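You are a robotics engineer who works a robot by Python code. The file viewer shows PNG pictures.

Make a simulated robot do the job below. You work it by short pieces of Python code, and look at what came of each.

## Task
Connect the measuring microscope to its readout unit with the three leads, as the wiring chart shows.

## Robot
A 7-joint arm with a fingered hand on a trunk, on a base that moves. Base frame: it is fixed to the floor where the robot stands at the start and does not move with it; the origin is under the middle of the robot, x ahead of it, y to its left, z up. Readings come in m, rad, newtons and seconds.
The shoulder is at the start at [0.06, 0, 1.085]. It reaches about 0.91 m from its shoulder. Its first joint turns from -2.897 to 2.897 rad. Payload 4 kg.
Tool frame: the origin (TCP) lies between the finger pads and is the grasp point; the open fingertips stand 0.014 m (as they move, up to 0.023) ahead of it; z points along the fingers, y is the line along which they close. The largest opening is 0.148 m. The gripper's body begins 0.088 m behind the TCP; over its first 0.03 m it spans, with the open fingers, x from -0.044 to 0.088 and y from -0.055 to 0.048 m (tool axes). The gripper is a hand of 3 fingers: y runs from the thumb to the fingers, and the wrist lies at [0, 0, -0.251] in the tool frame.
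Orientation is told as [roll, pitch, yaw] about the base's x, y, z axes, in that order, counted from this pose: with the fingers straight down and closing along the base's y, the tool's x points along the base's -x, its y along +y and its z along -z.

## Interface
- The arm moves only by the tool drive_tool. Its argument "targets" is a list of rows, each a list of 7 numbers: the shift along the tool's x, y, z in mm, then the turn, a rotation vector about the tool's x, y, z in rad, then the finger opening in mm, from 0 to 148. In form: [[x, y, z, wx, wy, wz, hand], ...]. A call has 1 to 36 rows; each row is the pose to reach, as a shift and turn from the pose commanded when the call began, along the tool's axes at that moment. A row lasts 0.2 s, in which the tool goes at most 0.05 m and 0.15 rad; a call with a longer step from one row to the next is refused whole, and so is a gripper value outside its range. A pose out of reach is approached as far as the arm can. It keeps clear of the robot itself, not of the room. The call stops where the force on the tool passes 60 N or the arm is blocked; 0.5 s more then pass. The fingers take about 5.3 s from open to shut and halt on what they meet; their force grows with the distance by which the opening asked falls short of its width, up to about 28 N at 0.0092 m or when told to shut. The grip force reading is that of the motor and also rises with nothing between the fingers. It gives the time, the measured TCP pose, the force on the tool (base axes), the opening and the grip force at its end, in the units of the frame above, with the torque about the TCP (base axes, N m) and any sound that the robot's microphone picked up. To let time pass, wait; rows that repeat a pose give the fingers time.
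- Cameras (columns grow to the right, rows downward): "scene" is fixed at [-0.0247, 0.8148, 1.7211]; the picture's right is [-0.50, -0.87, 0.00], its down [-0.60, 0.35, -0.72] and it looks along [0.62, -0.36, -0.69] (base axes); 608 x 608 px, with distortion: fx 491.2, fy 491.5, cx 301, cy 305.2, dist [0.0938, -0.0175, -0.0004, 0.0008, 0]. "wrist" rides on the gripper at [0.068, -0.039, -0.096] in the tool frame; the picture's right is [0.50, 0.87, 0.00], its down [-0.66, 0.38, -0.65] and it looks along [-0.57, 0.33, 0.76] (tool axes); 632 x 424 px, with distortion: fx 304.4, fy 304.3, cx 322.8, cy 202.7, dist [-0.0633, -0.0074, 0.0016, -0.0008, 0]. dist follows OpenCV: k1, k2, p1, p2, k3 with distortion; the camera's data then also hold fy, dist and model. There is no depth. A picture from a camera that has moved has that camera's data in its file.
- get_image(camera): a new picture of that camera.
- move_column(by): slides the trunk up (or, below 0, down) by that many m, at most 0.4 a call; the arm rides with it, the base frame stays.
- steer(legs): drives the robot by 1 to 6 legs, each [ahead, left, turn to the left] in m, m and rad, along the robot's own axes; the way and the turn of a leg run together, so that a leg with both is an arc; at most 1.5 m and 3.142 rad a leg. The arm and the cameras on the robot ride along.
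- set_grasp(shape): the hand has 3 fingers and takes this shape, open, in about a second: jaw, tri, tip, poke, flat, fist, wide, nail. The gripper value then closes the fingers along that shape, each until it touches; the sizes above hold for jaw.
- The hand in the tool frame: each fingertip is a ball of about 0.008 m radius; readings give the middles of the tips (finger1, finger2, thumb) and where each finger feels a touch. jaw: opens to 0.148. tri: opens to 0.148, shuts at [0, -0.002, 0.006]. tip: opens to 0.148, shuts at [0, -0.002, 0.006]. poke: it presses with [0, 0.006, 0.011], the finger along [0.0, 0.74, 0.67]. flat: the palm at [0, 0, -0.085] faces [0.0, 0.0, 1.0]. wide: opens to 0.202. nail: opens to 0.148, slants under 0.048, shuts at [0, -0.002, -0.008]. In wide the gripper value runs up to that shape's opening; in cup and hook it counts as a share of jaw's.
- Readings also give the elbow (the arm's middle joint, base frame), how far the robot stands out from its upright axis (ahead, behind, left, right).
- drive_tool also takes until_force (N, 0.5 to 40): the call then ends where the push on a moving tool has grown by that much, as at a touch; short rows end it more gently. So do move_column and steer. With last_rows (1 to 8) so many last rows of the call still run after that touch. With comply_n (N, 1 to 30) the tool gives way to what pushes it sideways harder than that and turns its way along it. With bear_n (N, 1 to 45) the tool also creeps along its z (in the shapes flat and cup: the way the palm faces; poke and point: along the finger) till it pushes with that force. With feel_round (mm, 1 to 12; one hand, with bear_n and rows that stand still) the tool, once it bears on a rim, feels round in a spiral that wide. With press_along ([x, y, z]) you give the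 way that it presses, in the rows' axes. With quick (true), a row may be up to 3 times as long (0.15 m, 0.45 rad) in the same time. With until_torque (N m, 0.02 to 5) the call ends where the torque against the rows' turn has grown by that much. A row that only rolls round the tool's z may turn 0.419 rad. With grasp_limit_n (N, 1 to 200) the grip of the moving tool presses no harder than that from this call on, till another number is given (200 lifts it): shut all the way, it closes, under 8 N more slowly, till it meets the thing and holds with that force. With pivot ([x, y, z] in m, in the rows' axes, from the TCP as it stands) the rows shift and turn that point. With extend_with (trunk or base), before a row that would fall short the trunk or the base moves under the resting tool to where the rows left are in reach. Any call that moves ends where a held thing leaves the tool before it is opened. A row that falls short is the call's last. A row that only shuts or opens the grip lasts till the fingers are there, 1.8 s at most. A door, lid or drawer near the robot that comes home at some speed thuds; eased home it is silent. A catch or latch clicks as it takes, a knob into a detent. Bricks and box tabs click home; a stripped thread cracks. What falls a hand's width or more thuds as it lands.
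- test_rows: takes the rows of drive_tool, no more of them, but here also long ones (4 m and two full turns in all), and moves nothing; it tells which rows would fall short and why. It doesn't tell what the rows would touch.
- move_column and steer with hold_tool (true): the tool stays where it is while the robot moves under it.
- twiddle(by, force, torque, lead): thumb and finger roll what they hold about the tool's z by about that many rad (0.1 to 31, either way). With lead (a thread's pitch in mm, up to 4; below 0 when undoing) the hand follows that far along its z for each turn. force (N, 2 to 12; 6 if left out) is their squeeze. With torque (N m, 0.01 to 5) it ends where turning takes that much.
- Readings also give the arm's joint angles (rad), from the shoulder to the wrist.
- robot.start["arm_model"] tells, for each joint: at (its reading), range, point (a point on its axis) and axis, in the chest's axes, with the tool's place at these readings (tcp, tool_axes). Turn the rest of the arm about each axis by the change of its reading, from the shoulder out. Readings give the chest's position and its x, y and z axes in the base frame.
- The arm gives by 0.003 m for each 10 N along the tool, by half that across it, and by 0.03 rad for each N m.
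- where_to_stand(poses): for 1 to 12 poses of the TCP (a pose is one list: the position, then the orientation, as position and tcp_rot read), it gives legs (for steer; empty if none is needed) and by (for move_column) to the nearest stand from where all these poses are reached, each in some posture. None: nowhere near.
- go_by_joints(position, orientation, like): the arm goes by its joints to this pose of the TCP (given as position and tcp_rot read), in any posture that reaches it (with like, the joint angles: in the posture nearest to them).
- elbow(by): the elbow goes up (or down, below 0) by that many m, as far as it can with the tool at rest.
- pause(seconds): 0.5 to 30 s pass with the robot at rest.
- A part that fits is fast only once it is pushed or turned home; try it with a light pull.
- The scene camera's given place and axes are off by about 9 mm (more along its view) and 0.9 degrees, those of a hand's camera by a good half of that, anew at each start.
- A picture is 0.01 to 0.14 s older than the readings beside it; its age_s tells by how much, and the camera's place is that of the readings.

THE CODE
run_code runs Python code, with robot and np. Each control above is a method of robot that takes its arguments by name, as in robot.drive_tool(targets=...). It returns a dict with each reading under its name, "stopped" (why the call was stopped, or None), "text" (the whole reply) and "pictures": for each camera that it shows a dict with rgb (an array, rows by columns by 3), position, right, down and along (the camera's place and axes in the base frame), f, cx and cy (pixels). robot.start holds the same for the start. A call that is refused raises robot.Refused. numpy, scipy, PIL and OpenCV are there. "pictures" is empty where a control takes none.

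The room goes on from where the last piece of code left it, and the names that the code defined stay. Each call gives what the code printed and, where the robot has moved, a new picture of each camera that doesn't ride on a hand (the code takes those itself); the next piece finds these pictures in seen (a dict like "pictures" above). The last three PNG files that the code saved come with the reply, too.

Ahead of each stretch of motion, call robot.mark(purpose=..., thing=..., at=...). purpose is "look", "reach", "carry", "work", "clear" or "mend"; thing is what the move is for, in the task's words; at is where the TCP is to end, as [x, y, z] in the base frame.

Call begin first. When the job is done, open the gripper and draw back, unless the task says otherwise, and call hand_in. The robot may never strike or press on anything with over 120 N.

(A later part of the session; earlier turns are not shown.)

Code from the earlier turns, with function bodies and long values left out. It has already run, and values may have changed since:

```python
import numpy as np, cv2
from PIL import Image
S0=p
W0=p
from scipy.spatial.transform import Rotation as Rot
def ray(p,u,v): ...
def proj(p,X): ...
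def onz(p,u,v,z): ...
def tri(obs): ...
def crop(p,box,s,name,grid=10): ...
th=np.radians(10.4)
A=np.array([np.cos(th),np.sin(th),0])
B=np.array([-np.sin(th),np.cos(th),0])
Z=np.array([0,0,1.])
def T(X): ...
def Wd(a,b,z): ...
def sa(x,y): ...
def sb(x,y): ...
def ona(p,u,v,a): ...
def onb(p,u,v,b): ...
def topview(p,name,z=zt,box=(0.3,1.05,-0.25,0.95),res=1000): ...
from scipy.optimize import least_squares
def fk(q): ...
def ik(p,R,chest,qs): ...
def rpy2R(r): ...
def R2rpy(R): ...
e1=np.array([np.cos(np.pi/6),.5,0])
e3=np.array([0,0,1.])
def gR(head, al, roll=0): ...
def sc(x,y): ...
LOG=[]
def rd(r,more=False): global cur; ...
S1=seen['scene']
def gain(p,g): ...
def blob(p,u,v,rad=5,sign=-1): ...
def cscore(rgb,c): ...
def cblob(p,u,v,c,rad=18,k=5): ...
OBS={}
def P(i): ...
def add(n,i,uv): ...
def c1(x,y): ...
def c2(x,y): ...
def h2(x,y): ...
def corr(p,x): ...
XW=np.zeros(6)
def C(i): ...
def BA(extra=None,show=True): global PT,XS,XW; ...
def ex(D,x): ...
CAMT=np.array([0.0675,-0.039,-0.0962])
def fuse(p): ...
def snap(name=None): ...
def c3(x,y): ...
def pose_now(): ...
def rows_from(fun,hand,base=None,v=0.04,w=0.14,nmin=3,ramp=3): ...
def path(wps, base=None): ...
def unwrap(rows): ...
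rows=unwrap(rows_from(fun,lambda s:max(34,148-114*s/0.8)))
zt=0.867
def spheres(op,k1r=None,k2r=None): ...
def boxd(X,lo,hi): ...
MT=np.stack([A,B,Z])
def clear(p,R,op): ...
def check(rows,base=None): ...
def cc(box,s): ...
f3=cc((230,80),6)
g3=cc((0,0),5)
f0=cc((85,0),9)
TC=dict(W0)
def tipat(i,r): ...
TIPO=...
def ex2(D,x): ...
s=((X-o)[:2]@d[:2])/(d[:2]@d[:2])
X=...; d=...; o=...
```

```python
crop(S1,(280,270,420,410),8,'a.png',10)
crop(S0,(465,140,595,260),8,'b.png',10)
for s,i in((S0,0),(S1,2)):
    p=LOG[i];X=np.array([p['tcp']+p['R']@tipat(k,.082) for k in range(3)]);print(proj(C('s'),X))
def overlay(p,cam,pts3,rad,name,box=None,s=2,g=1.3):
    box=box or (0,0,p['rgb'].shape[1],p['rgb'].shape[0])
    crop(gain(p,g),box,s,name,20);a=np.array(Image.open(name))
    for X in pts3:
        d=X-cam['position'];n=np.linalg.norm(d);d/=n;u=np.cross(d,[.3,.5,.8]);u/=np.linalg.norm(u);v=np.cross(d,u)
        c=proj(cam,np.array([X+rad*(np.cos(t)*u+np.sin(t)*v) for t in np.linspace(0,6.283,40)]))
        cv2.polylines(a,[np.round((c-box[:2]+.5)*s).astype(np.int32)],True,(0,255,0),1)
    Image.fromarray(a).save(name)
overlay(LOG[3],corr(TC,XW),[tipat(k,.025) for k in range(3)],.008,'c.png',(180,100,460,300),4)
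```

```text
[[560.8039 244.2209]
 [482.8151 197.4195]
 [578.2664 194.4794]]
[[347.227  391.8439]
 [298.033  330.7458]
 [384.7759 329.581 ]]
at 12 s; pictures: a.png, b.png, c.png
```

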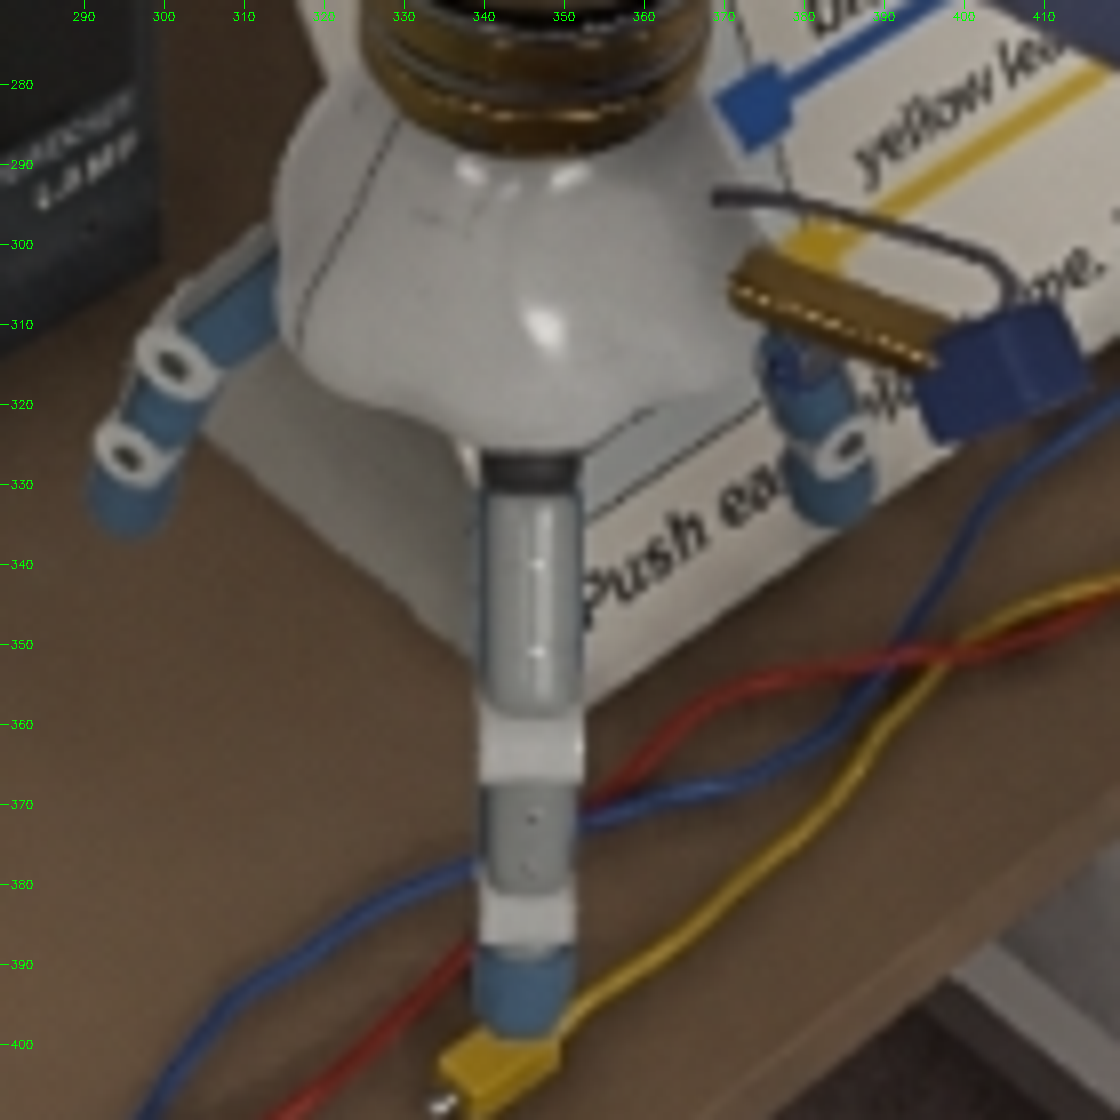

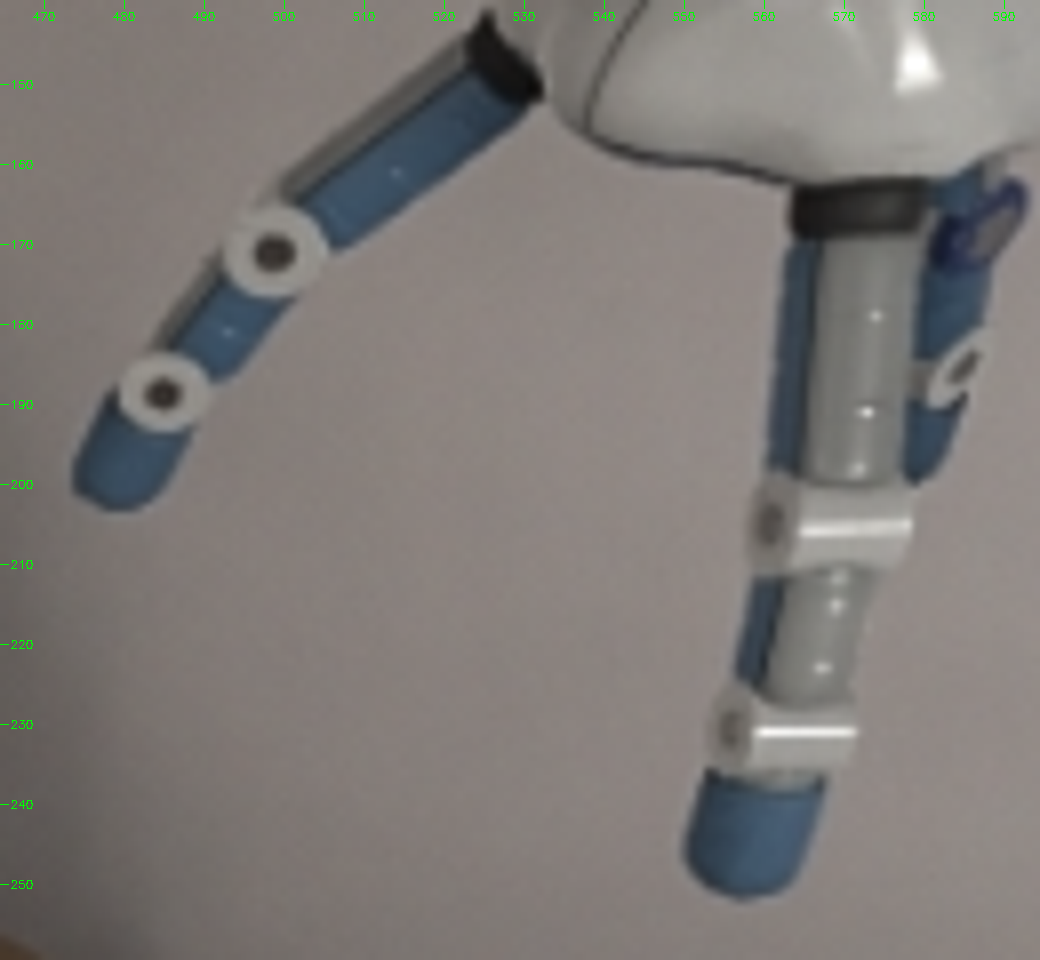

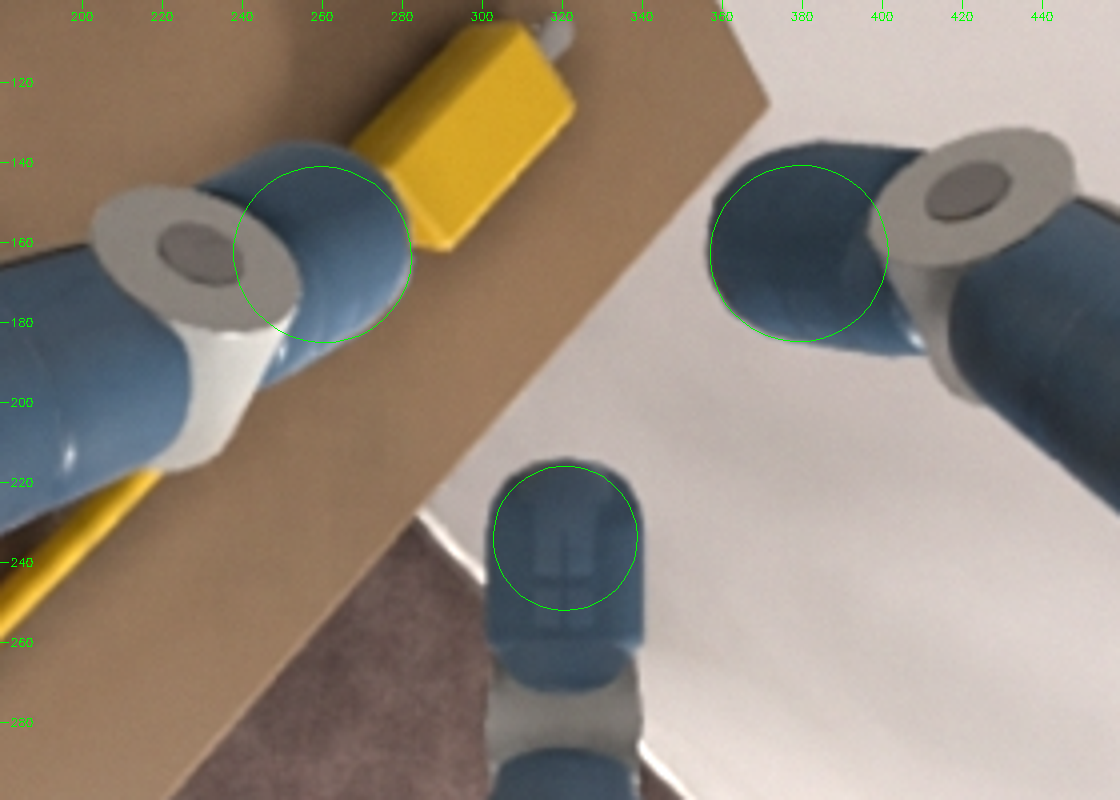

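```python
TIPO=[(tipat(1,.082),h2(643,603)),(tipat(2,.025),(259,160.5)),(tipat(0,.025),(380.5,161)),(tipat(1,.025),(320.7,232.7))]
STIP=[(LOG[i]['tcp']+LOG[i]['R']@tipat(k,.082),uv) for i,k,uv in[(0,0,(558,245.3)),(0,1,(479.7,197.5)),(2,0,(345,393)),(2,1,(295.8,331)),(2,2,(383,329.7))]]
def ex2(D,x):
    c=corr(TC,x[:6]);e=(proj(c,np.array([t[0] for t in TIPO]))-np.array([t[1] for t in TIPO]))
    e2_=(proj(corr(S0,x[6:12]),np.array([t[0] for t in STIP]))-np.array([t[1] for t in STIP]))/1.0
    zs=np.array([D[k][2] for k in('yFL','yFR','yRR','yRL')])
    return np.r_[ex(D,x),(e/[2,2]).ravel(),e[:,0].mean()/.7,e2_.ravel(),(zs-zs.mean())/.0003,(D['chartBL'][2]-D['chartBR'][2])/.0007]
OBS['rLamp'].pop('s')
BA(ex2)
print((proj(corr(TC,XW),np.array([t[0] for t in TIPO]))-np.array([t[1] for t in TIPO])).round(1).tolist())
print((proj(C('s'),np.array([t[0] for t in STIP]))-np.array([t[1] for t in STIP])).round(1).tolist())
o,d=ray(C(3),*f3(398,155));X=PT['yFL'];s=((X-o)[:2]@d[:2])/(d[:2]@d[:2]);print('bottom',T(o+s*d))
```

```text
XW [-0.0012 -0.0082  0.0013  0.0022 -0.0022  0.0086] sd [0.0022 0.002  0.0018 0.0004 0.0005 0.0011]
XS [-0.0029 -0.0086  0.0133  0.0033  0.0067 -0.0056] cost 17.530921273698418 220
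mX [0.809  0.6488 0.8959] {'s': [0.1, 0.0], 0: [-0.0, 0.2], 1: [-0.3, -0.2], 2: [0.3, 0.0]}
mY [0.8085 0.5886 0.8959] {'s': [0.0, -0.1], 0: [-0.0, 0.2], 1: [-0.3, -0.2], 2: [0.3, -0.0]}
mL [0.808  0.5283 0.8959] {'s': [0.0, 0.0], 0: [-0.1, 0.2], 1: [-0.3, -0.2], 2: [0.3, -0.1]}
rY [0.8069 0.4209 0.8967] {'s': [0.1, -0.1], 0: [0.4, 0.3], 1: [-0.5, -0.2], 2: [0.2, -0.0]}
rZ [0.8065 0.3689 0.8967] {'s': [-0.1, 0.1], 0: [0.1, 0.2], 1: [-0.4, -0.2], 2: [0.2, -0.1]}
rX [0.8062 0.3169 0.8967] {'s': [-0.2, 0.1], 1: [-0.5, -0.2], 2: [0.2, -0.1]}
rLamp [0.8053 0.2649 0.8967] {1: [-0.5, -0.1], 2: [0.3, -0.2]}
bL [0.5679 0.561  0.8664] {'s': [-0.4, -0.2], 0: [0.0, 0.1], 1: [-0.3, -0.8], 2: [0.3, 0.1]}
rL [0.5419 0.4574 0.8664] {'s': [-0.3, -0.0], 0: [0.0, 0.4], 1: [-0.4, -0.7], 2: [0.2, -0.1]}
yL [0.5197 0.3646 0.8655] {'s': [-0.8, -0.1], 0: [0.1, 0.4], 1: [-0.6, -0.7], 2: [0.2, -0.2]}
bR [0.5652 0.03   0.8664] {'s': [-0.1, -0.0], 0: [0.1, 0.2]}
rR [ 0.541  -0.0681  0.8663] {'s': [0.1, -0.3], 0: [0.3, 0.2]}
yR [ 0.5146 -0.1638  0.8656] {'s': [-0.3, -0.3], 0: [0.2, 0.0]}
chartBL [0.5882 0.2761 0.8646] {'s': [-0.0, 0.4], 0: [0.3, 0.4], 1: [-0.7, -0.5], 2: [0.1, 0.2]}
chartBR [ 0.585  -0.1438  0.8647] {'s': [0.4, 0.1], 0: [0.5, 0.1], 3: [0.3, -0.0]}
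tablecorner [ 0.4738 -0.2232  0.8582] {'s': [0.5, -0.4], 0: [0.2, 0.3], 3: [-0.1, 0.0]}
foot [0.7786 0.2766 0.8649] {'s': [-0.2, -0.0], 1: [-0.4, -0.4], 2: [0.1, 0.0]}
chartTL [0.7354 0.2776 1.1279] {'s': [0.0, 0.5], 1: [-0.7, 0.0]}
dispX [0.8084 0.4244 0.9888] {'s': [-0.2, -0.0], 0: [0.3, 0.5], 1: [-0.5, -0.3], 2: [0.1, -0.2]}
qdot [ 0.5958 -0.1125  0.885 ] {3: [0.5, 0.0], 0: [0.3, 0.4]}
yFL [ 0.5227 -0.1803  0.8742] {3: [0.1, 0.1], 0: [0.0, 0.6]}
yFR [ 0.5083 -0.1806  0.8743] {3: [0.2, -0.0], 0: [0.4, 0.3]}
yRR [ 0.5074 -0.1522  0.8743] {3: [0.1, -0.1], 0: [0.3, 0.3]}
yRL [ 0.5216 -0.1528  0.8743] {3: [-0.1, -0.0], 0: [-0.2, -0.2]}
[[0.7, -0.2], [1.6, 0.9], [-2.1, 0.1], [-0.1, -0.7]]
[[0.2, -0.3], [1.1, 0.5], [0.2, -0.6], [0.7, 0.3], [0.1, 0.4]]
bottom [ 0.5232 -0.1806  0.8605]
at 12 s; pictures: none, as the robot has not moved
```

```python
zt=0.860;AL=52
def spheres(op):
    r=op/2000+.008;S=[]
    for ang in(30,150,-90):
        e=np.array([np.cos(np.radians(ang)),np.sin(np.radians(ang)),0]);rr=r if ang==30 else max(r,.018)
        ch=[(.041,-.085),(np.interp(rr,[.008,.025,.082],[.039,.053,.067]),-.040),(np.interp(rr,[.008,.025,.082],[.023,.040,.078]),-.0096),(rr,.006)]
        for (a0,z0),(a1,z1) in zip(ch[:-1],ch[1:]):
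            for s in(0,.5): S.append([*(e*(a0+(a1-a0)*s)+[0,0,z0+(z1-z0)*s]),.0095])
        S.append([*(e*rr+[0,0,.006]),.008])
    for ang in range(0,360,30):
        for z in(-.098,-.126): S.append([.038*np.cos(np.radians(ang)),.038*np.sin(np.radians(ang)),z,.011])
    for z in(-.15,-.17,-.19,-.21): S.append([0,0,z,.032])
    S+= [[0,0,-.251,.04],[*(CAMT+[.004,-.002,-.006]),.02]]
    return np.array(S)
PIN=-.009*e1+.006*e3
def uvec(head): 
    h=np.radians(head)+th;return np.array([np.cos(h),np.sin(h),0])
hd=-88;Rg=gR(hd,AL)
pc=Wd(.515,-.1665,zt+.0085)-.007*uvec(hd)
tg=pc-Rg@PIN+[0,0,.007];print(T(tg))
fun=path([[0,0,0,-90,45,0],[*T(tg+[0,0,.014]-.004*uvec(hd)),hd,AL,0],[*T(tg),hd,AL,0]])
rows=rows_from(fun,31,v=.012,w=.05);check(rows)
r=robot.drive_tool(targets=rows);rd(r);p=snap()
crop(gain(p,1.4),(200,90,440,290),5,'a.png',20)
```

```text
[ 0.5148 -0.1603  0.8863]
clearance {'table': (0.0053, 13, 6), 'chart': (0.0297, 16, 6), 'readout': (0.3126, 49, 3), 'micro': (0.5117, 49, 3)}
t 13.8 stop None T [ 0.5133 -0.1612  0.8863] F(a,b,z) [ 0.1  0.5 -0.2] tq [-0.01, 0.03, 0.01] w 0.0297 gf 0.1
   fingertips: [[0.0195, 0.0115, 0.0064], [-0.0205, 0.0119, 0.0064], [-0.0003, -0.0233, 0.006]]
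   joint angles: [0.016, 0.422, -0.522, 1.869, -1.077, 0.552, 2.824]
pic 4
at 14 s; pictures: scene, a.png
```

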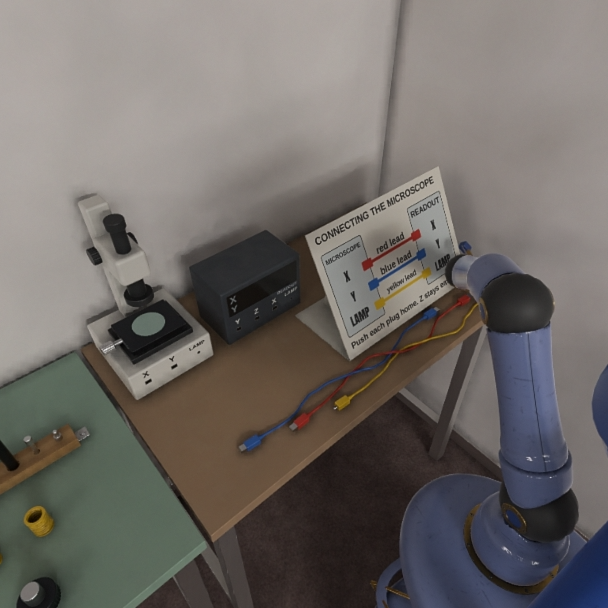

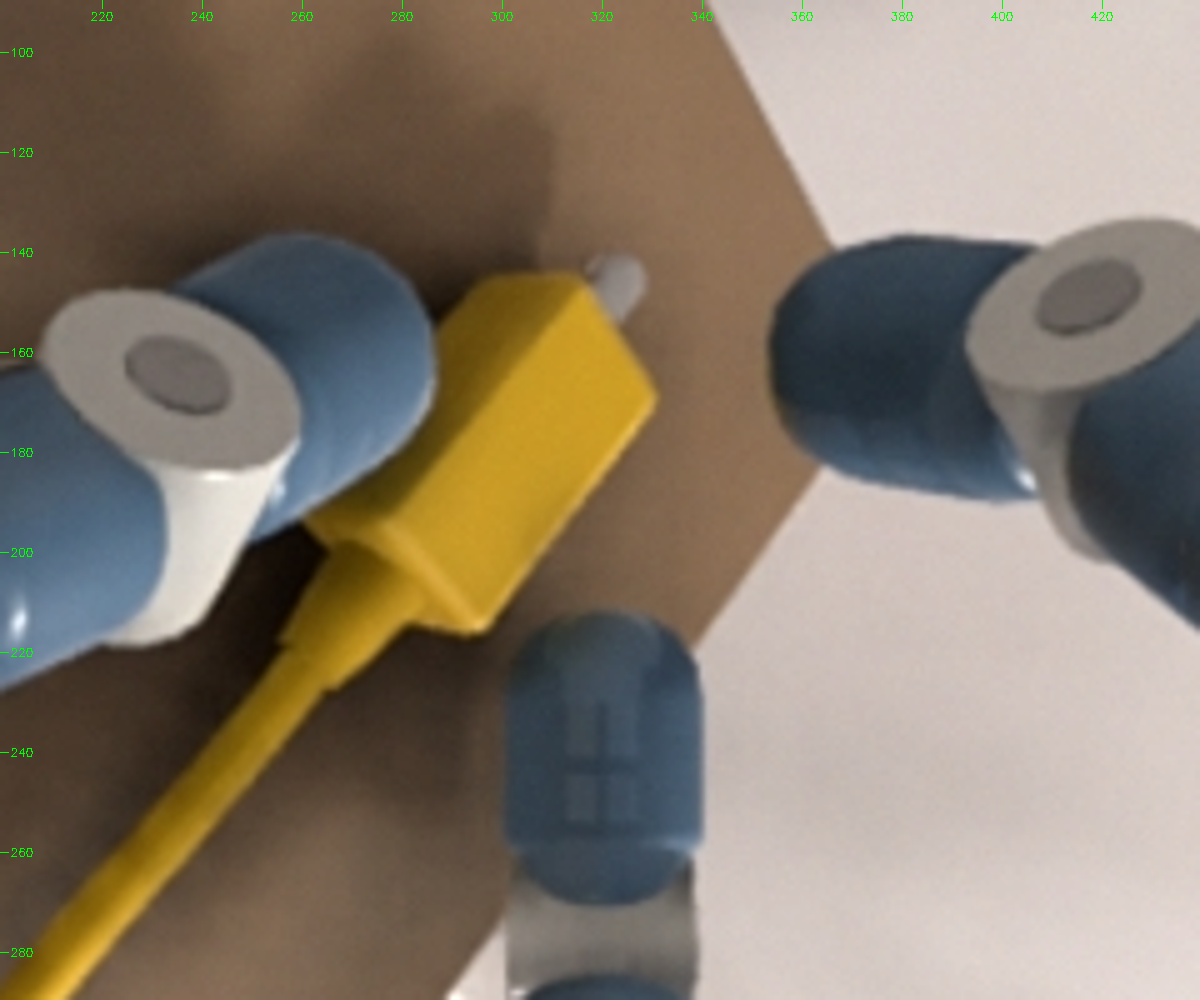

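```python
f4=cc((200,90),5)
CS={'FLt':(1,1,1),'FRt':(1,-1,1),'RRt':(-1,-1,1),'RLt':(-1,1,1),'FLb':(1,1,-1),'RLb':(-1,1,-1),'RRb':(-1,-1,-1),'FRb':(1,-1,-1)}
def Rz(head): return Rot.from_euler('z',np.radians(head)+th).as_matrix()
def fit_flat(cam,obs,x0,dims=None):
    ks=list(obs);S=np.array([CS[k] for k in ks]);U=np.array([obs[k] for k in ks])
    def f(x):
        d=np.array(dims) if dims is not None else x[3:6]
        return (proj(cam,Wd(x[0],x[1],zt+d[2]/2)+(S*d/2)@Rz(x[2]*1000).T)-U).ravel()
    s=least_squares(f,[x0[0],x0[1],x0[2]/1000]+([] if dims is not None else[.029,.015,.014]),x_scale=.001)
    x=s.x.copy();x[2]*=1000;print('fit',x,'res',s.fun.round(1));return x
x=fit_flat(C(4),dict(FLt=f4(578,272),FRt=f4(659,397),RRt=f4(484,638),RLt=f4(388,525),FLb=f4(482,275),RLb=f4(302,520)),[.515,-.166,-88])
p=LOG[4];print('pinch now',T(p['tcp']+p['R']@PIN),Rot.from_matrix(p['R']@Rg.T).as_rotvec())
for n,uv in dict(yFL=f4(578,272),yFR=f4(659,397),yRR=f4(484,638),yRL=f4(388,525)).items(): print(n,T(tri([(C(3),*OBS[n][3]),(C(4),*uv)])[0]))
```

```text
fit [  0.5146  -0.1682 -86.5648   0.0284   0.0143   0.0126] res [-0.4  0.6  0.4 -1.1  0.9  0.  -0.8  0.5  0.6  1.  -0.5 -1. ]
pinch now [ 0.5138 -0.1602  0.8761] [-0.0033 -0.     -0.002 ]
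yFL [ 0.5226 -0.1815  0.8729]
yFR [ 0.507  -0.1828  0.8711]
yRR [ 0.5058 -0.1541  0.8708]
yRL [ 0.5211 -0.1535  0.8732]
at 14 s; pictures: none, as the robot has not moved
```

```python
def lin(ds,hand,R=None,rot=None):
    # ds: world shifts (a,b,z) in mm from the commanded pose
    R=pose_now()[1] if R is None else R
    return [[float(x) for x in[*(R.T@Wd(*d)),*(R.T@rot[i] if rot is not None else np.zeros(3)),hand[i] if np.ndim(hand) else hand]] for i,d in enumerate(ds)]
ds=[(.7,-.5,-z) for z in [1.5,3]+list(np.arange(3.7,11,.7))]
r=robot.drive_tool(targets=lin(ds,26),until_force=2.5);rd(r,True);p=snap();print('pinch now',T(p['tcp']+p['R']@PIN),[T(p['tcp']+p['R']@t) for t in np.array(r['fingertips'])])
crop(gain(p,1.4),(200,90,440,290),5,'a.png',20)
```

```text
t 16.2 stop stopped in row 10: the force on the tool changed by as much as was asked; the commanded pose now lies on the row's line, as far along as the tool got T [ 0.5149 -0.1607  0.8803] F(a,b,z) [-1.2  0.2  2.6] tq [0.01, 0.0, -0.01] w 0.0267 gf 0.0
t: 16.2
position: [0.5354, -0.0651, 0.8803]
tcp_rot: [0.572, 0.754, 2.54]
ft_force: [-1.2, 0.0, 2.6]
torque: [0.01, 0.0, -0.01]
grip_width: 0.0267
grip_force: 0.0
shape: jaw
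fingertips: [[0.0177, 0.011, 0.0063], [-0.0181, 0.0106, 0.0063], [0.0001, -0.0198, 0.0055]]
touch: [-, -, [-0.0046, -0.0219, 0.0138]]
joint angles: [0.01, 0.438, -0.529, 1.871, -1.087, 0.541, 2.847]
elbow: [0.272, 0.2926, 1.2085]
joints allow a turn about the tool's z of: [1.92, -5.934]
trunk travel left (down, up): [-0.35, 0.24]
robot x, y, heading: [0.0344, 0.3095, 0.007]
stands out: [0.577, 0.306, 0.339, 0.407]
chest position: [0.0384, 0.3101, 0.9148]
chest axes: [[1.0, 0.003, 0.0001], [-0.003, 1.0, -0.0001], [-0.0001, 0.0001, 1.0]]
stopped in row 10: the force on the tool changed by as much as was asked; the commanded pose now lies on the row's line, as far along as the tool got
pic 5
pinch now [ 0.5157 -0.1606  0.8698] [array([ 0.5156, -0.1791,  0.8932]), array([ 0.4975, -0.1605,  0.8685]), array([ 0.5329, -0.1591,  0.8694])]
at 16 s; pictures: scene, a.png
```

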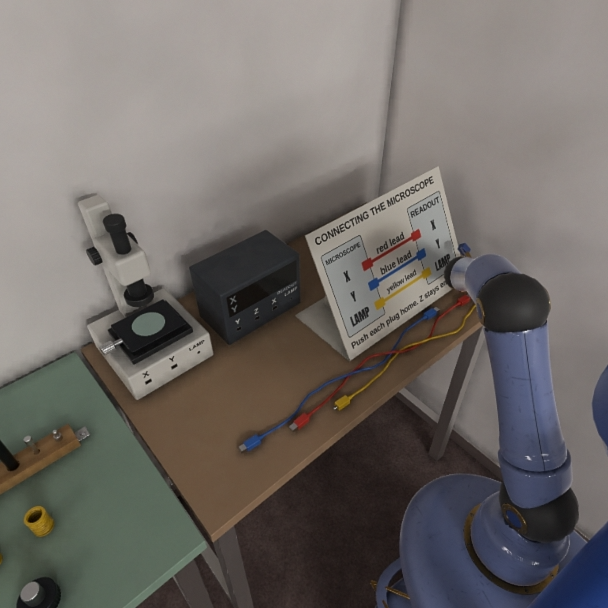

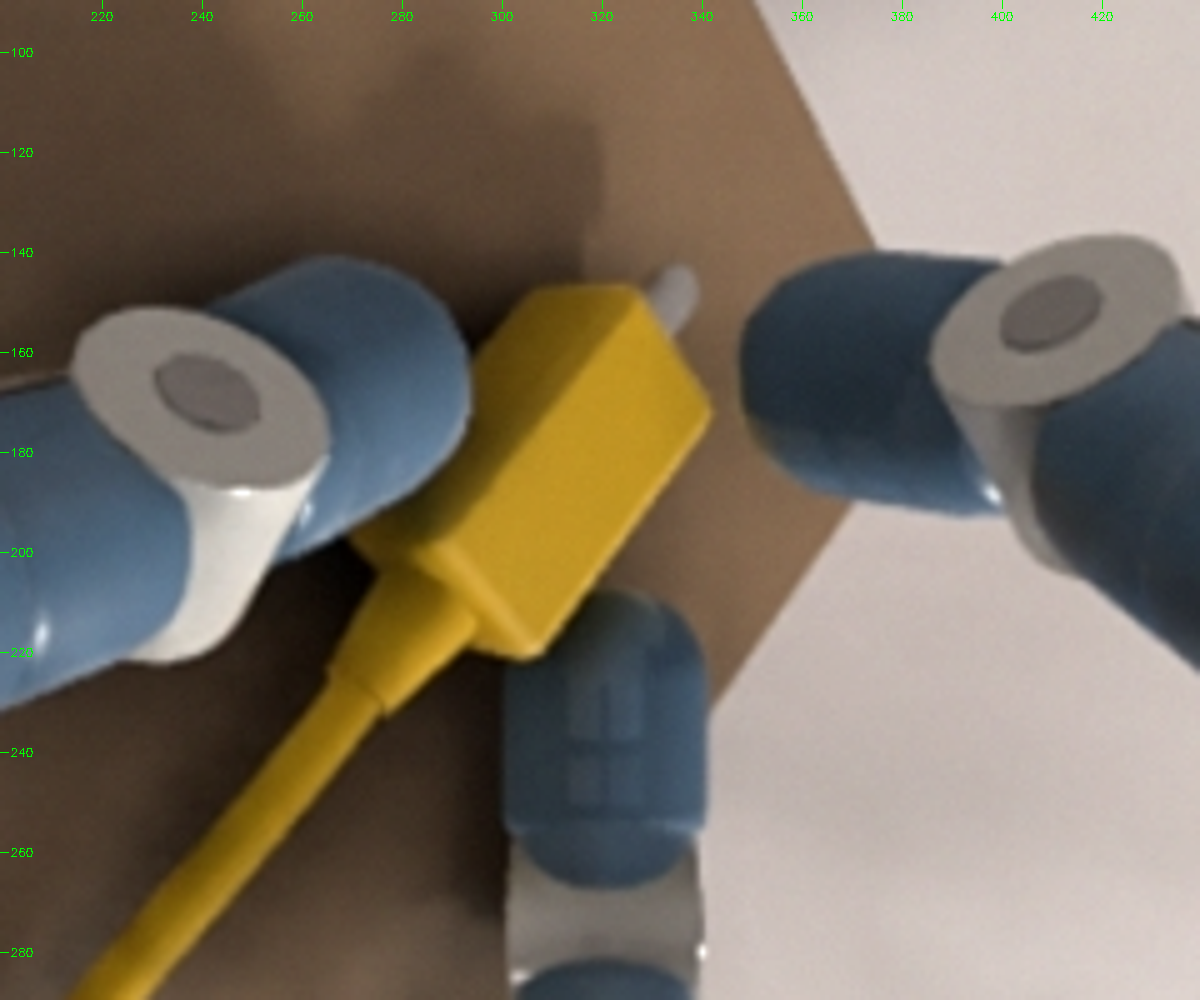

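```python
r=robot.drive_tool(targets=[[0,0,0,0,0,0,8]]*2);rd(r,True);p=snap()
crop(gain(p,1.4),(200,90,440,290),5,'a.png',20)
```

```text
t 17.8 stop None T [ 0.515  -0.1607  0.88  ] F(a,b,z) [-0.5  0.5  0.8] tq [-0.03, -0.01, 0.01] w 0.0153 gf 17.8
t: 17.8
position: [0.5356, -0.0651, 0.88]
tcp_rot: [0.572, 0.754, 2.54]
ft_force: [-0.6, 0.4, 0.8]
mean force: [0.1, -0.23, 0.91]
torque: [-0.03, -0.01, 0.01]
grip_width: 0.0153
grip_force: 17.8
shape: jaw
fingertips: [[0.0023, 0.0022, -0.0004], [-0.0115, 0.0087, 0.0046], [-0.0001, -0.0132, 0.0049]]
touch: [[-0.0025, 0.0041, 0.0082], [-0.0092, 0.0053, 0.0048], [-0.0014, -0.0101, 0.0053]]
joint angles: [0.01, 0.438, -0.529, 1.871, -1.089, 0.541, 2.847]
elbow: [0.2711, 0.2895, 1.2083]
joints allow a turn about the tool's z of: [1.92, -5.934]
trunk travel left (down, up): [-0.35, 0.24]
robot x, y, heading: [0.0344, 0.3095, 0.007]
stands out: [0.577, 0.306, 0.339, 0.396]
chest position: [0.0385, 0.3101, 0.9148]
chest axes: [[1.0, 0.0031, 0.0], [-0.0031, 1.0, -0.0001], [0.0, 0.0001, 1.0]]
pic 6
at 18 s; pictures: scene, a.png
```

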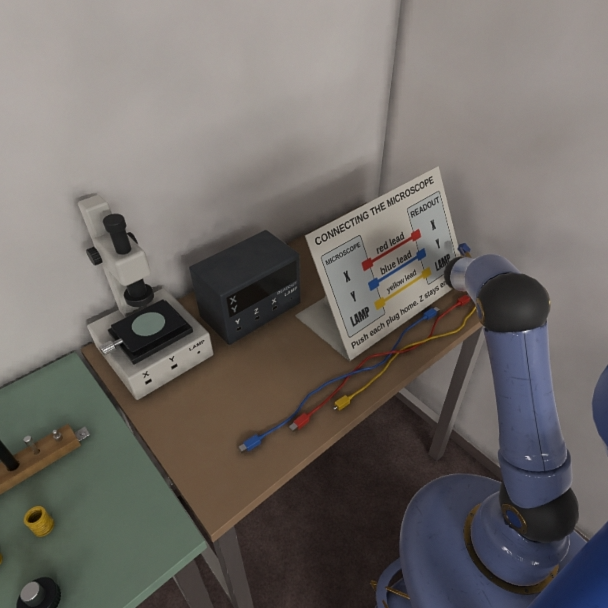

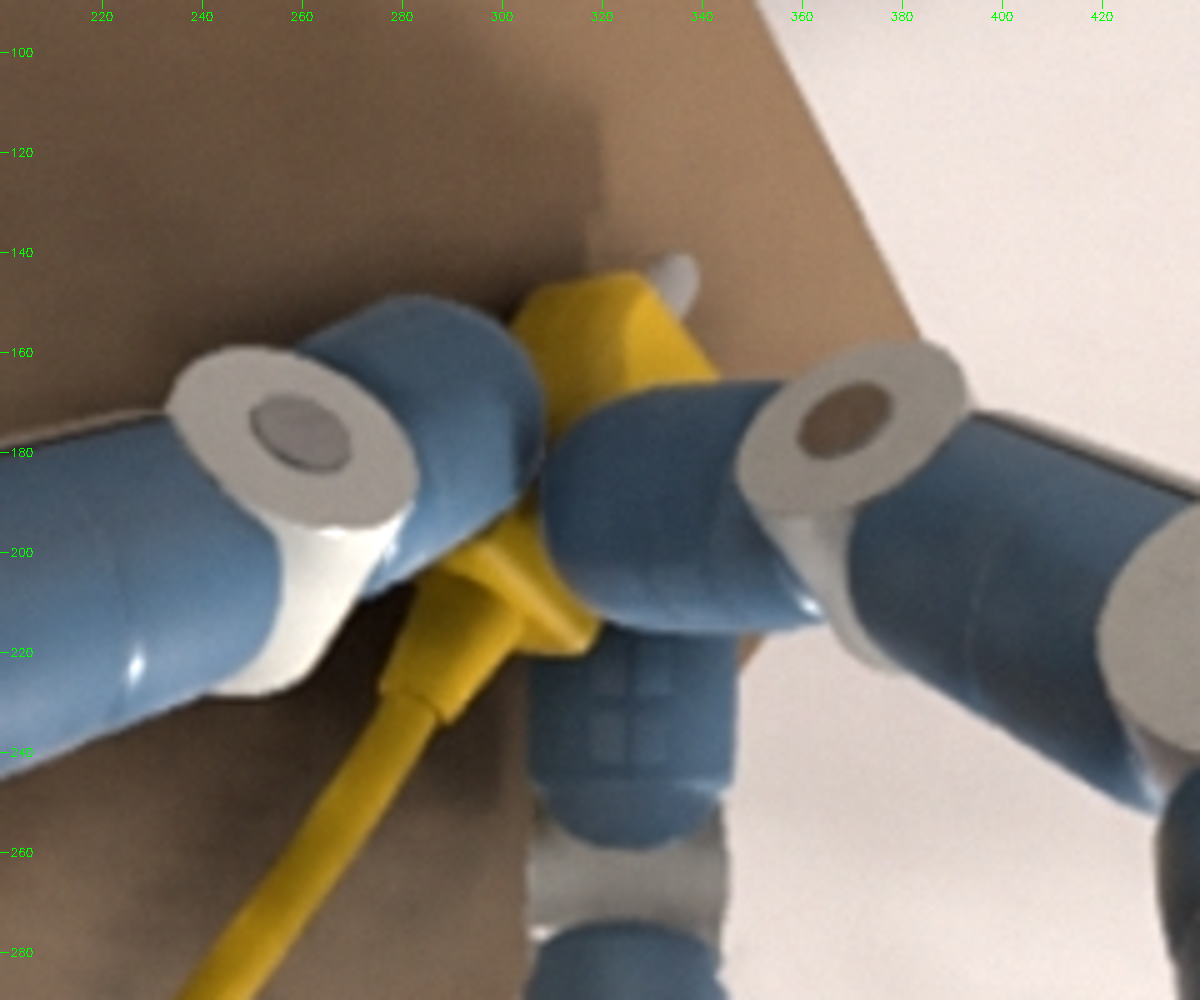

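```python
from scipy.ndimage import gaussian_filter, binary_dilation, binary_erosion, map_coordinates
from scipy.spatial import ConvexHull
def sph_pts(n=60):
    i=np.arange(n)+.5;ph=np.arccos(1-2*i/n);t=np.pi*(1+5**.5)*i
    return np.stack([np.cos(t)*np.sin(ph),np.sin(t)*np.sin(ph),np.cos(ph)],1)
SP=sph_pts(80);CO=np.array(list(CS.values()),float);tt=np.linspace(0,2*np.pi,32,endpoint=False)
def ring(x,r): return np.stack([np.full(32,x),r*np.cos(tt),r*np.sin(tt)],1)
def parts(m):
    d=np.array([m['L'],m['W'],m['H']]);e=m['e']
    body=((CO*(d/2-e))[:,None]+e*SP[None]).reshape(-1,3)
    cone=np.r_[ring(-m['L']/2,m['r1']),ring(-m['L']/2-m['cl'],m['r2'])]
    if 'pr' in m: pin=np.r_[ring(m['L']/2,m['pr']),ring(m['L']/2+m['pl'],m['pr'])]
    else: pin=CO*[m['pl']/2,m['pw']/2,m['ph']/2]+[m['L']/2+m['pl']/2,0,0]
    return body,cone,pin
def hull(uv): return uv[ConvexHull(uv).vertices]
def sdist(uv,Q):
    eq=ConvexHull(uv).equations;return (Q@eq[:,:2].T+eq[:,2]).max(1)
def draw(p,cam,m,pos,R,name,box=(240,110,400,270),s=7,g=1.4,Q=None,extra=()):
    crop(gain(p,g),box,s,name,20);a=np.array(Image.open(name));tf=lambda c:np.round((c-box[:2]+.5)*s).astype(np.int32)
    for X in parts(m): cv2.polylines(a,[tf(hull(proj(cam,X@R.T+pos)))],True,(0,255,0),1)
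    c=proj(cam,(CO*(np.array([m['L'],m['W'],m['H']])/2-.3*m['e']))@R.T+pos)
    for i,j in[(0,3),(3,2),(3,5)]: cv2.line(a,tuple(map(int,tf(c[i]))),tuple(map(int,tf(c[j]))),(0,255,255),1)
    if Q is not None:
        for q in tf(np.array(Q)): cv2.circle(a,tuple(map(int,q)),2,(255,0,255),-1)
    for X in extra: cv2.polylines(a,[tf(X)],True,(255,128,255),1)
    Image.fromarray(a).save(name)
def edgepts(p,c,box,keep):
    # subpixel outline of the coloured plug; keep(u,v) picks the part that borders on background
    w=cv2.resize(p['rgb'][box[1]:box[3],box[0]:box[2]].astype(np.float32),None,fx=6,fy=6,interpolation=cv2.INTER_CUBIC)
    s={'y':w[...,1]-w[...,2],'r':w[...,0]-w[...,1],'b':w[...,2]-w[...,0]}[c];s=gaussian_filter(s,2)
    k=np.ones((31,31),np.uint8);hi=cv2.dilate(s,k);lo=cv2.erode(s,k)
    m0=cscore(w,c)>0;band=binary_dilation(m0,iterations=9)&~binary_erosion(m0,iterations=9)
    m=np.where(band,s>(hi+lo)/2,m0).astype(np.uint8)
    cs,_=cv2.findContours(m,cv2.RETR_EXTERNAL,cv2.CHAIN_APPROX_NONE);Q=np.concatenate([c_[::8,0] for c_ in cs if len(c_)>150]);Q=(Q+.5)/6-.5+box[:2]
    return np.array([q for q in Q if keep(*q)])
def nofinger(p):
    f=p['rgb'].astype(float);m=binary_dilation((f[...,2]>f[...,0]+6)&(f[...,1]>f[...,0])&(f[...,2]<1.45*f[...,1]),iterations=4)
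    return lambda u,v:not m[int(round(v)),int(round(u))]
MY=dict(L=.029,W=.015,H=.0135,e=.001,r1=.004,r2=.003,cl=.010,pr=.0027,pl=.010)
Qs={3:edgepts(LOG[3],'y',(255,95,335,170),nofinger(LOG[3]))}
k4=nofinger(LOG[4]);Qs[4]=edgepts(LOG[4],'y',(240,130,345,240),lambda u,v:k4(u,v) and v-u<-39.5)
k5=nofinger(LOG[5]);Qs[5]=edgepts(LOG[5],'y',(250,130,355,245),lambda u,v:k5(u,v) and v-u<-45.5)
keys=['L','W','H','e','r1','r2','cl']
def f(x):
    m=dict(MY,**dict(zip(keys,x[:7])));res=[]
    for j,i in enumerate(Qs):
        pos=Wd(x[7],x[8],zt+m['H']/2)+x[10+3*j:13+3*j];R=Rz(x[9]*1000);b,c,_=parts(m)
        res+=[np.minimum(sdist(proj(C(i),b@R.T+pos),Qs[i]),sdist(proj(C(i),c@R.T+pos),Qs[i]))/.4,x[10+3*j:13+3*j]/.0005]
        if i>3: res.append((proj(C(i),pos+R@[-m['L']/2-m['cl'],0,0])[0]-(f4(305,666) if i==4 else f4(356,694)))/.5)
        u=dict(zip((3,4,5),(f3(283,372),f4(388,525),f4(435,542))))[i]
        res.append((proj(C(i),pos+R@(np.array([-1,1,1])*(np.array([m['L'],m['W'],m['H']])/2-.4*m['e'])))[0]-u)/.5)
    return np.concatenate(res)
s=least_squares(f,[MY[k] for k in keys]+[.5146,-.168,-.087]+[0]*9,x_scale=.001,loss='soft_l1',diff_step=None)
MY.update(dict(zip(keys,s.x[:7])));print(MY,s.x[7:],s.cost,len(s.fun))
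draw(LOG[5],C(5),MY,Wd(s.x[7],s.x[8],zt+MY['H']/2)+s.x[16:19],Rz(s.x[9]*1000),'a.png',Q=Qs[5])
```

```text
{'L': np.float64(0.0298335849863377), 'W': np.float64(0.016379640907265434), 'H': np.float64(0.01442427514562996), 'e': np.float64(0.002933957158499697), 'r1': np.float64(0.004778946101485171), 'r2': np.float64(0.0031000479027611144), 'cl': np.float64(0.009545540450916292), 'pr': 0.0027, 'pl': 0.01} [ 0.5157 -0.1673 -0.0888 -0.0009  0.0006 -0.0002  0.     -0.0001 -0.      0.0009 -0.0004  0.0002] 59.7951814561273 326
at 18 s; pictures: a.png
```

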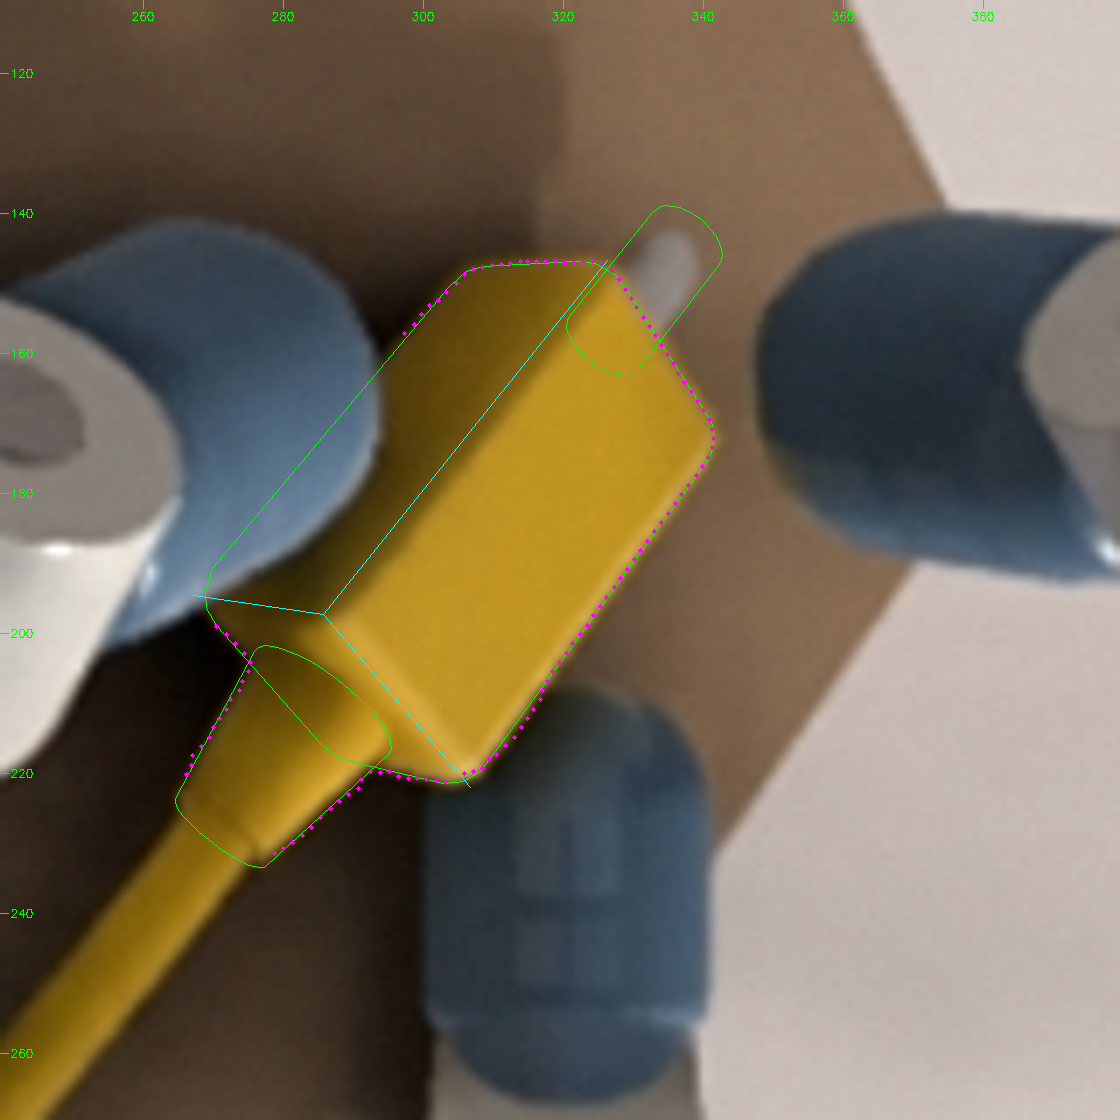

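```python
MY['pl']=.0095
RN=gR(0,AL).T@Rz(0)   # nominal plug axes in the tool frame
def fit_hand(p,m,Q,ptobs=(),x0=None,sv=.0008,v0=0,sp=.004,sr=.15):
    cam=corr(TC,XW);b,c,pin=parts(m);x0=np.zeros(6) if x0 is None else np.array(x0)
    def pose(x): return PIN+RN@(x[:3]+[.007,0,0]),RN@Rot.from_rotvec(x[3:]*10).as_matrix()
    def f(x):
        pos,R=pose(x)
        res=[np.minimum(sdist(proj(cam,b@R.T+pos),Q),sdist(proj(cam,c@R.T+pos),Q))/.6,(x[:3]-x0[:3])/sp,(x[3:]-x0[3:])*10/sr,[((RN.T@(pos-.005*R[:,0]-PIN))[1]-v0)/sv]]
        for X,uv in ptobs: res.append((proj(cam,pos+R@np.array(X))[0]-uv)/.5)
        return np.concatenate(res)
    s=least_squares(f,x0,x_scale=.001,loss='soft_l1');sd=np.sqrt(np.diag(np.linalg.inv(s.jac.T@s.jac)))
    pos,R=pose(s.x)
    print('shift mm',(s.x[:3]*1000).round(1),'roll,pitch(down+),yaw deg',np.degrees(s.x[3:]*10).round(1),'sd',(sd[:3]*1000).round(1),np.degrees(sd[3:]*10).round(1),'cost',round(s.cost,1),len(s.fun),'tip',(RN.T@(pos+R[:,0]*(m['L']/2+m['pl'])-PIN)*1000).round(1))
    return pos,R,s.x
def corner(m,k): return np.array(CS[k])*(np.array([m['L'],m['W'],m['H']])/2-.4*m['e'])
def cend(m): return np.array([-m['L']/2-m['cl'],0,0])
k6=nofinger(LOG[6]);Q=edgepts(LOG[6],'y',(250,130,355,245),lambda u,v:k6(u,v) and v-.5*u<88)
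ph,Rh,xh=fit_hand(LOG[6],MY,Q,[(corner(MY,'RLt'),f4(497,527)),(cend(MY),f4(413,707))])
draw(LOG[6],corr(TC,XW),MY,ph,Rh,'a.png',Q=Q)
for roll in(20,30,40,50):
    for back in(.04,.02,0):
        R=gR(-.4,AL,roll);tip=PIN+RN@[.022,0,0];print(roll,back,clear(PT['rLamp']-back*A-R@tip,R,8))
```

```text
shift mm [ 1.2  0.1 -0.1] roll,pitch(down+),yaw deg [-1.7  8.2  1.1] sd [0.3 0.3 0.4] [1.4 0.9 0.7] cost 12.9 73 tip [32.3  0.5 -3.6]
20 0.04 {'table': (0.0209, 18), 'chart': (-0.0046, 31), 'readout': (0.0397, 6), 'micro': (0.152, 50)}
20 0.02 {'table': (0.0209, 18), 'chart': (-0.0124, 30), 'readout': (0.0197, 6), 'micro': (0.1392, 50)}
20 0 {'table': (0.0209, 18), 'chart': (-0.007, 45), 'readout': (-0.0003, 6), 'micro': (0.128, 50)}
30 0.04 {'table': (0.0161, 18), 'chart': (-0.0051, 31), 'readout': (0.0397, 5), 'micro': (0.1408, 50)}
30 0.02 {'table': (0.0161, 18), 'chart': (-0.0107, 32), 'readout': (0.0197, 5), 'micro': (0.127, 50)}
30 0 {'table': (0.0161, 18), 'chart': (0.0029, 32), 'readout': (-0.0003, 5), 'micro': (0.1148, 50)}
40 0.04 {'table': (0.0117, 18), 'chart': (-0.0045, 31), 'readout': (0.0397, 5), 'micro': (0.1343, 50)}
40 0.02 {'table': (0.0117, 18), 'chart': (0.0006, 32), 'readout': (0.0197, 5), 'micro': (0.1199, 50)}
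40 0 {'table': (0.0117, 18), 'chart': (0.0083, 32), 'readout': (-0.0003, 5), 'micro': (0.107, 50)}
50 0.04 {'table': (0.0067, 16), 'chart': (0.0029, 31), 'readout': (0.0397, 5), 'micro': (0.1315, 50)}
50 0.02 {'table': (0.0067, 16), 'chart': (0.0137, 32), 'readout': (0.0197, 5), 'micro': (0.1167, 50)}
50 0 {'table': (0.0067, 16), 'chart': (0.0195, 32), 'readout': (-0.0003, 5), 'micro': (0.1035, 50)}
at 18 s; pictures: a.png
```

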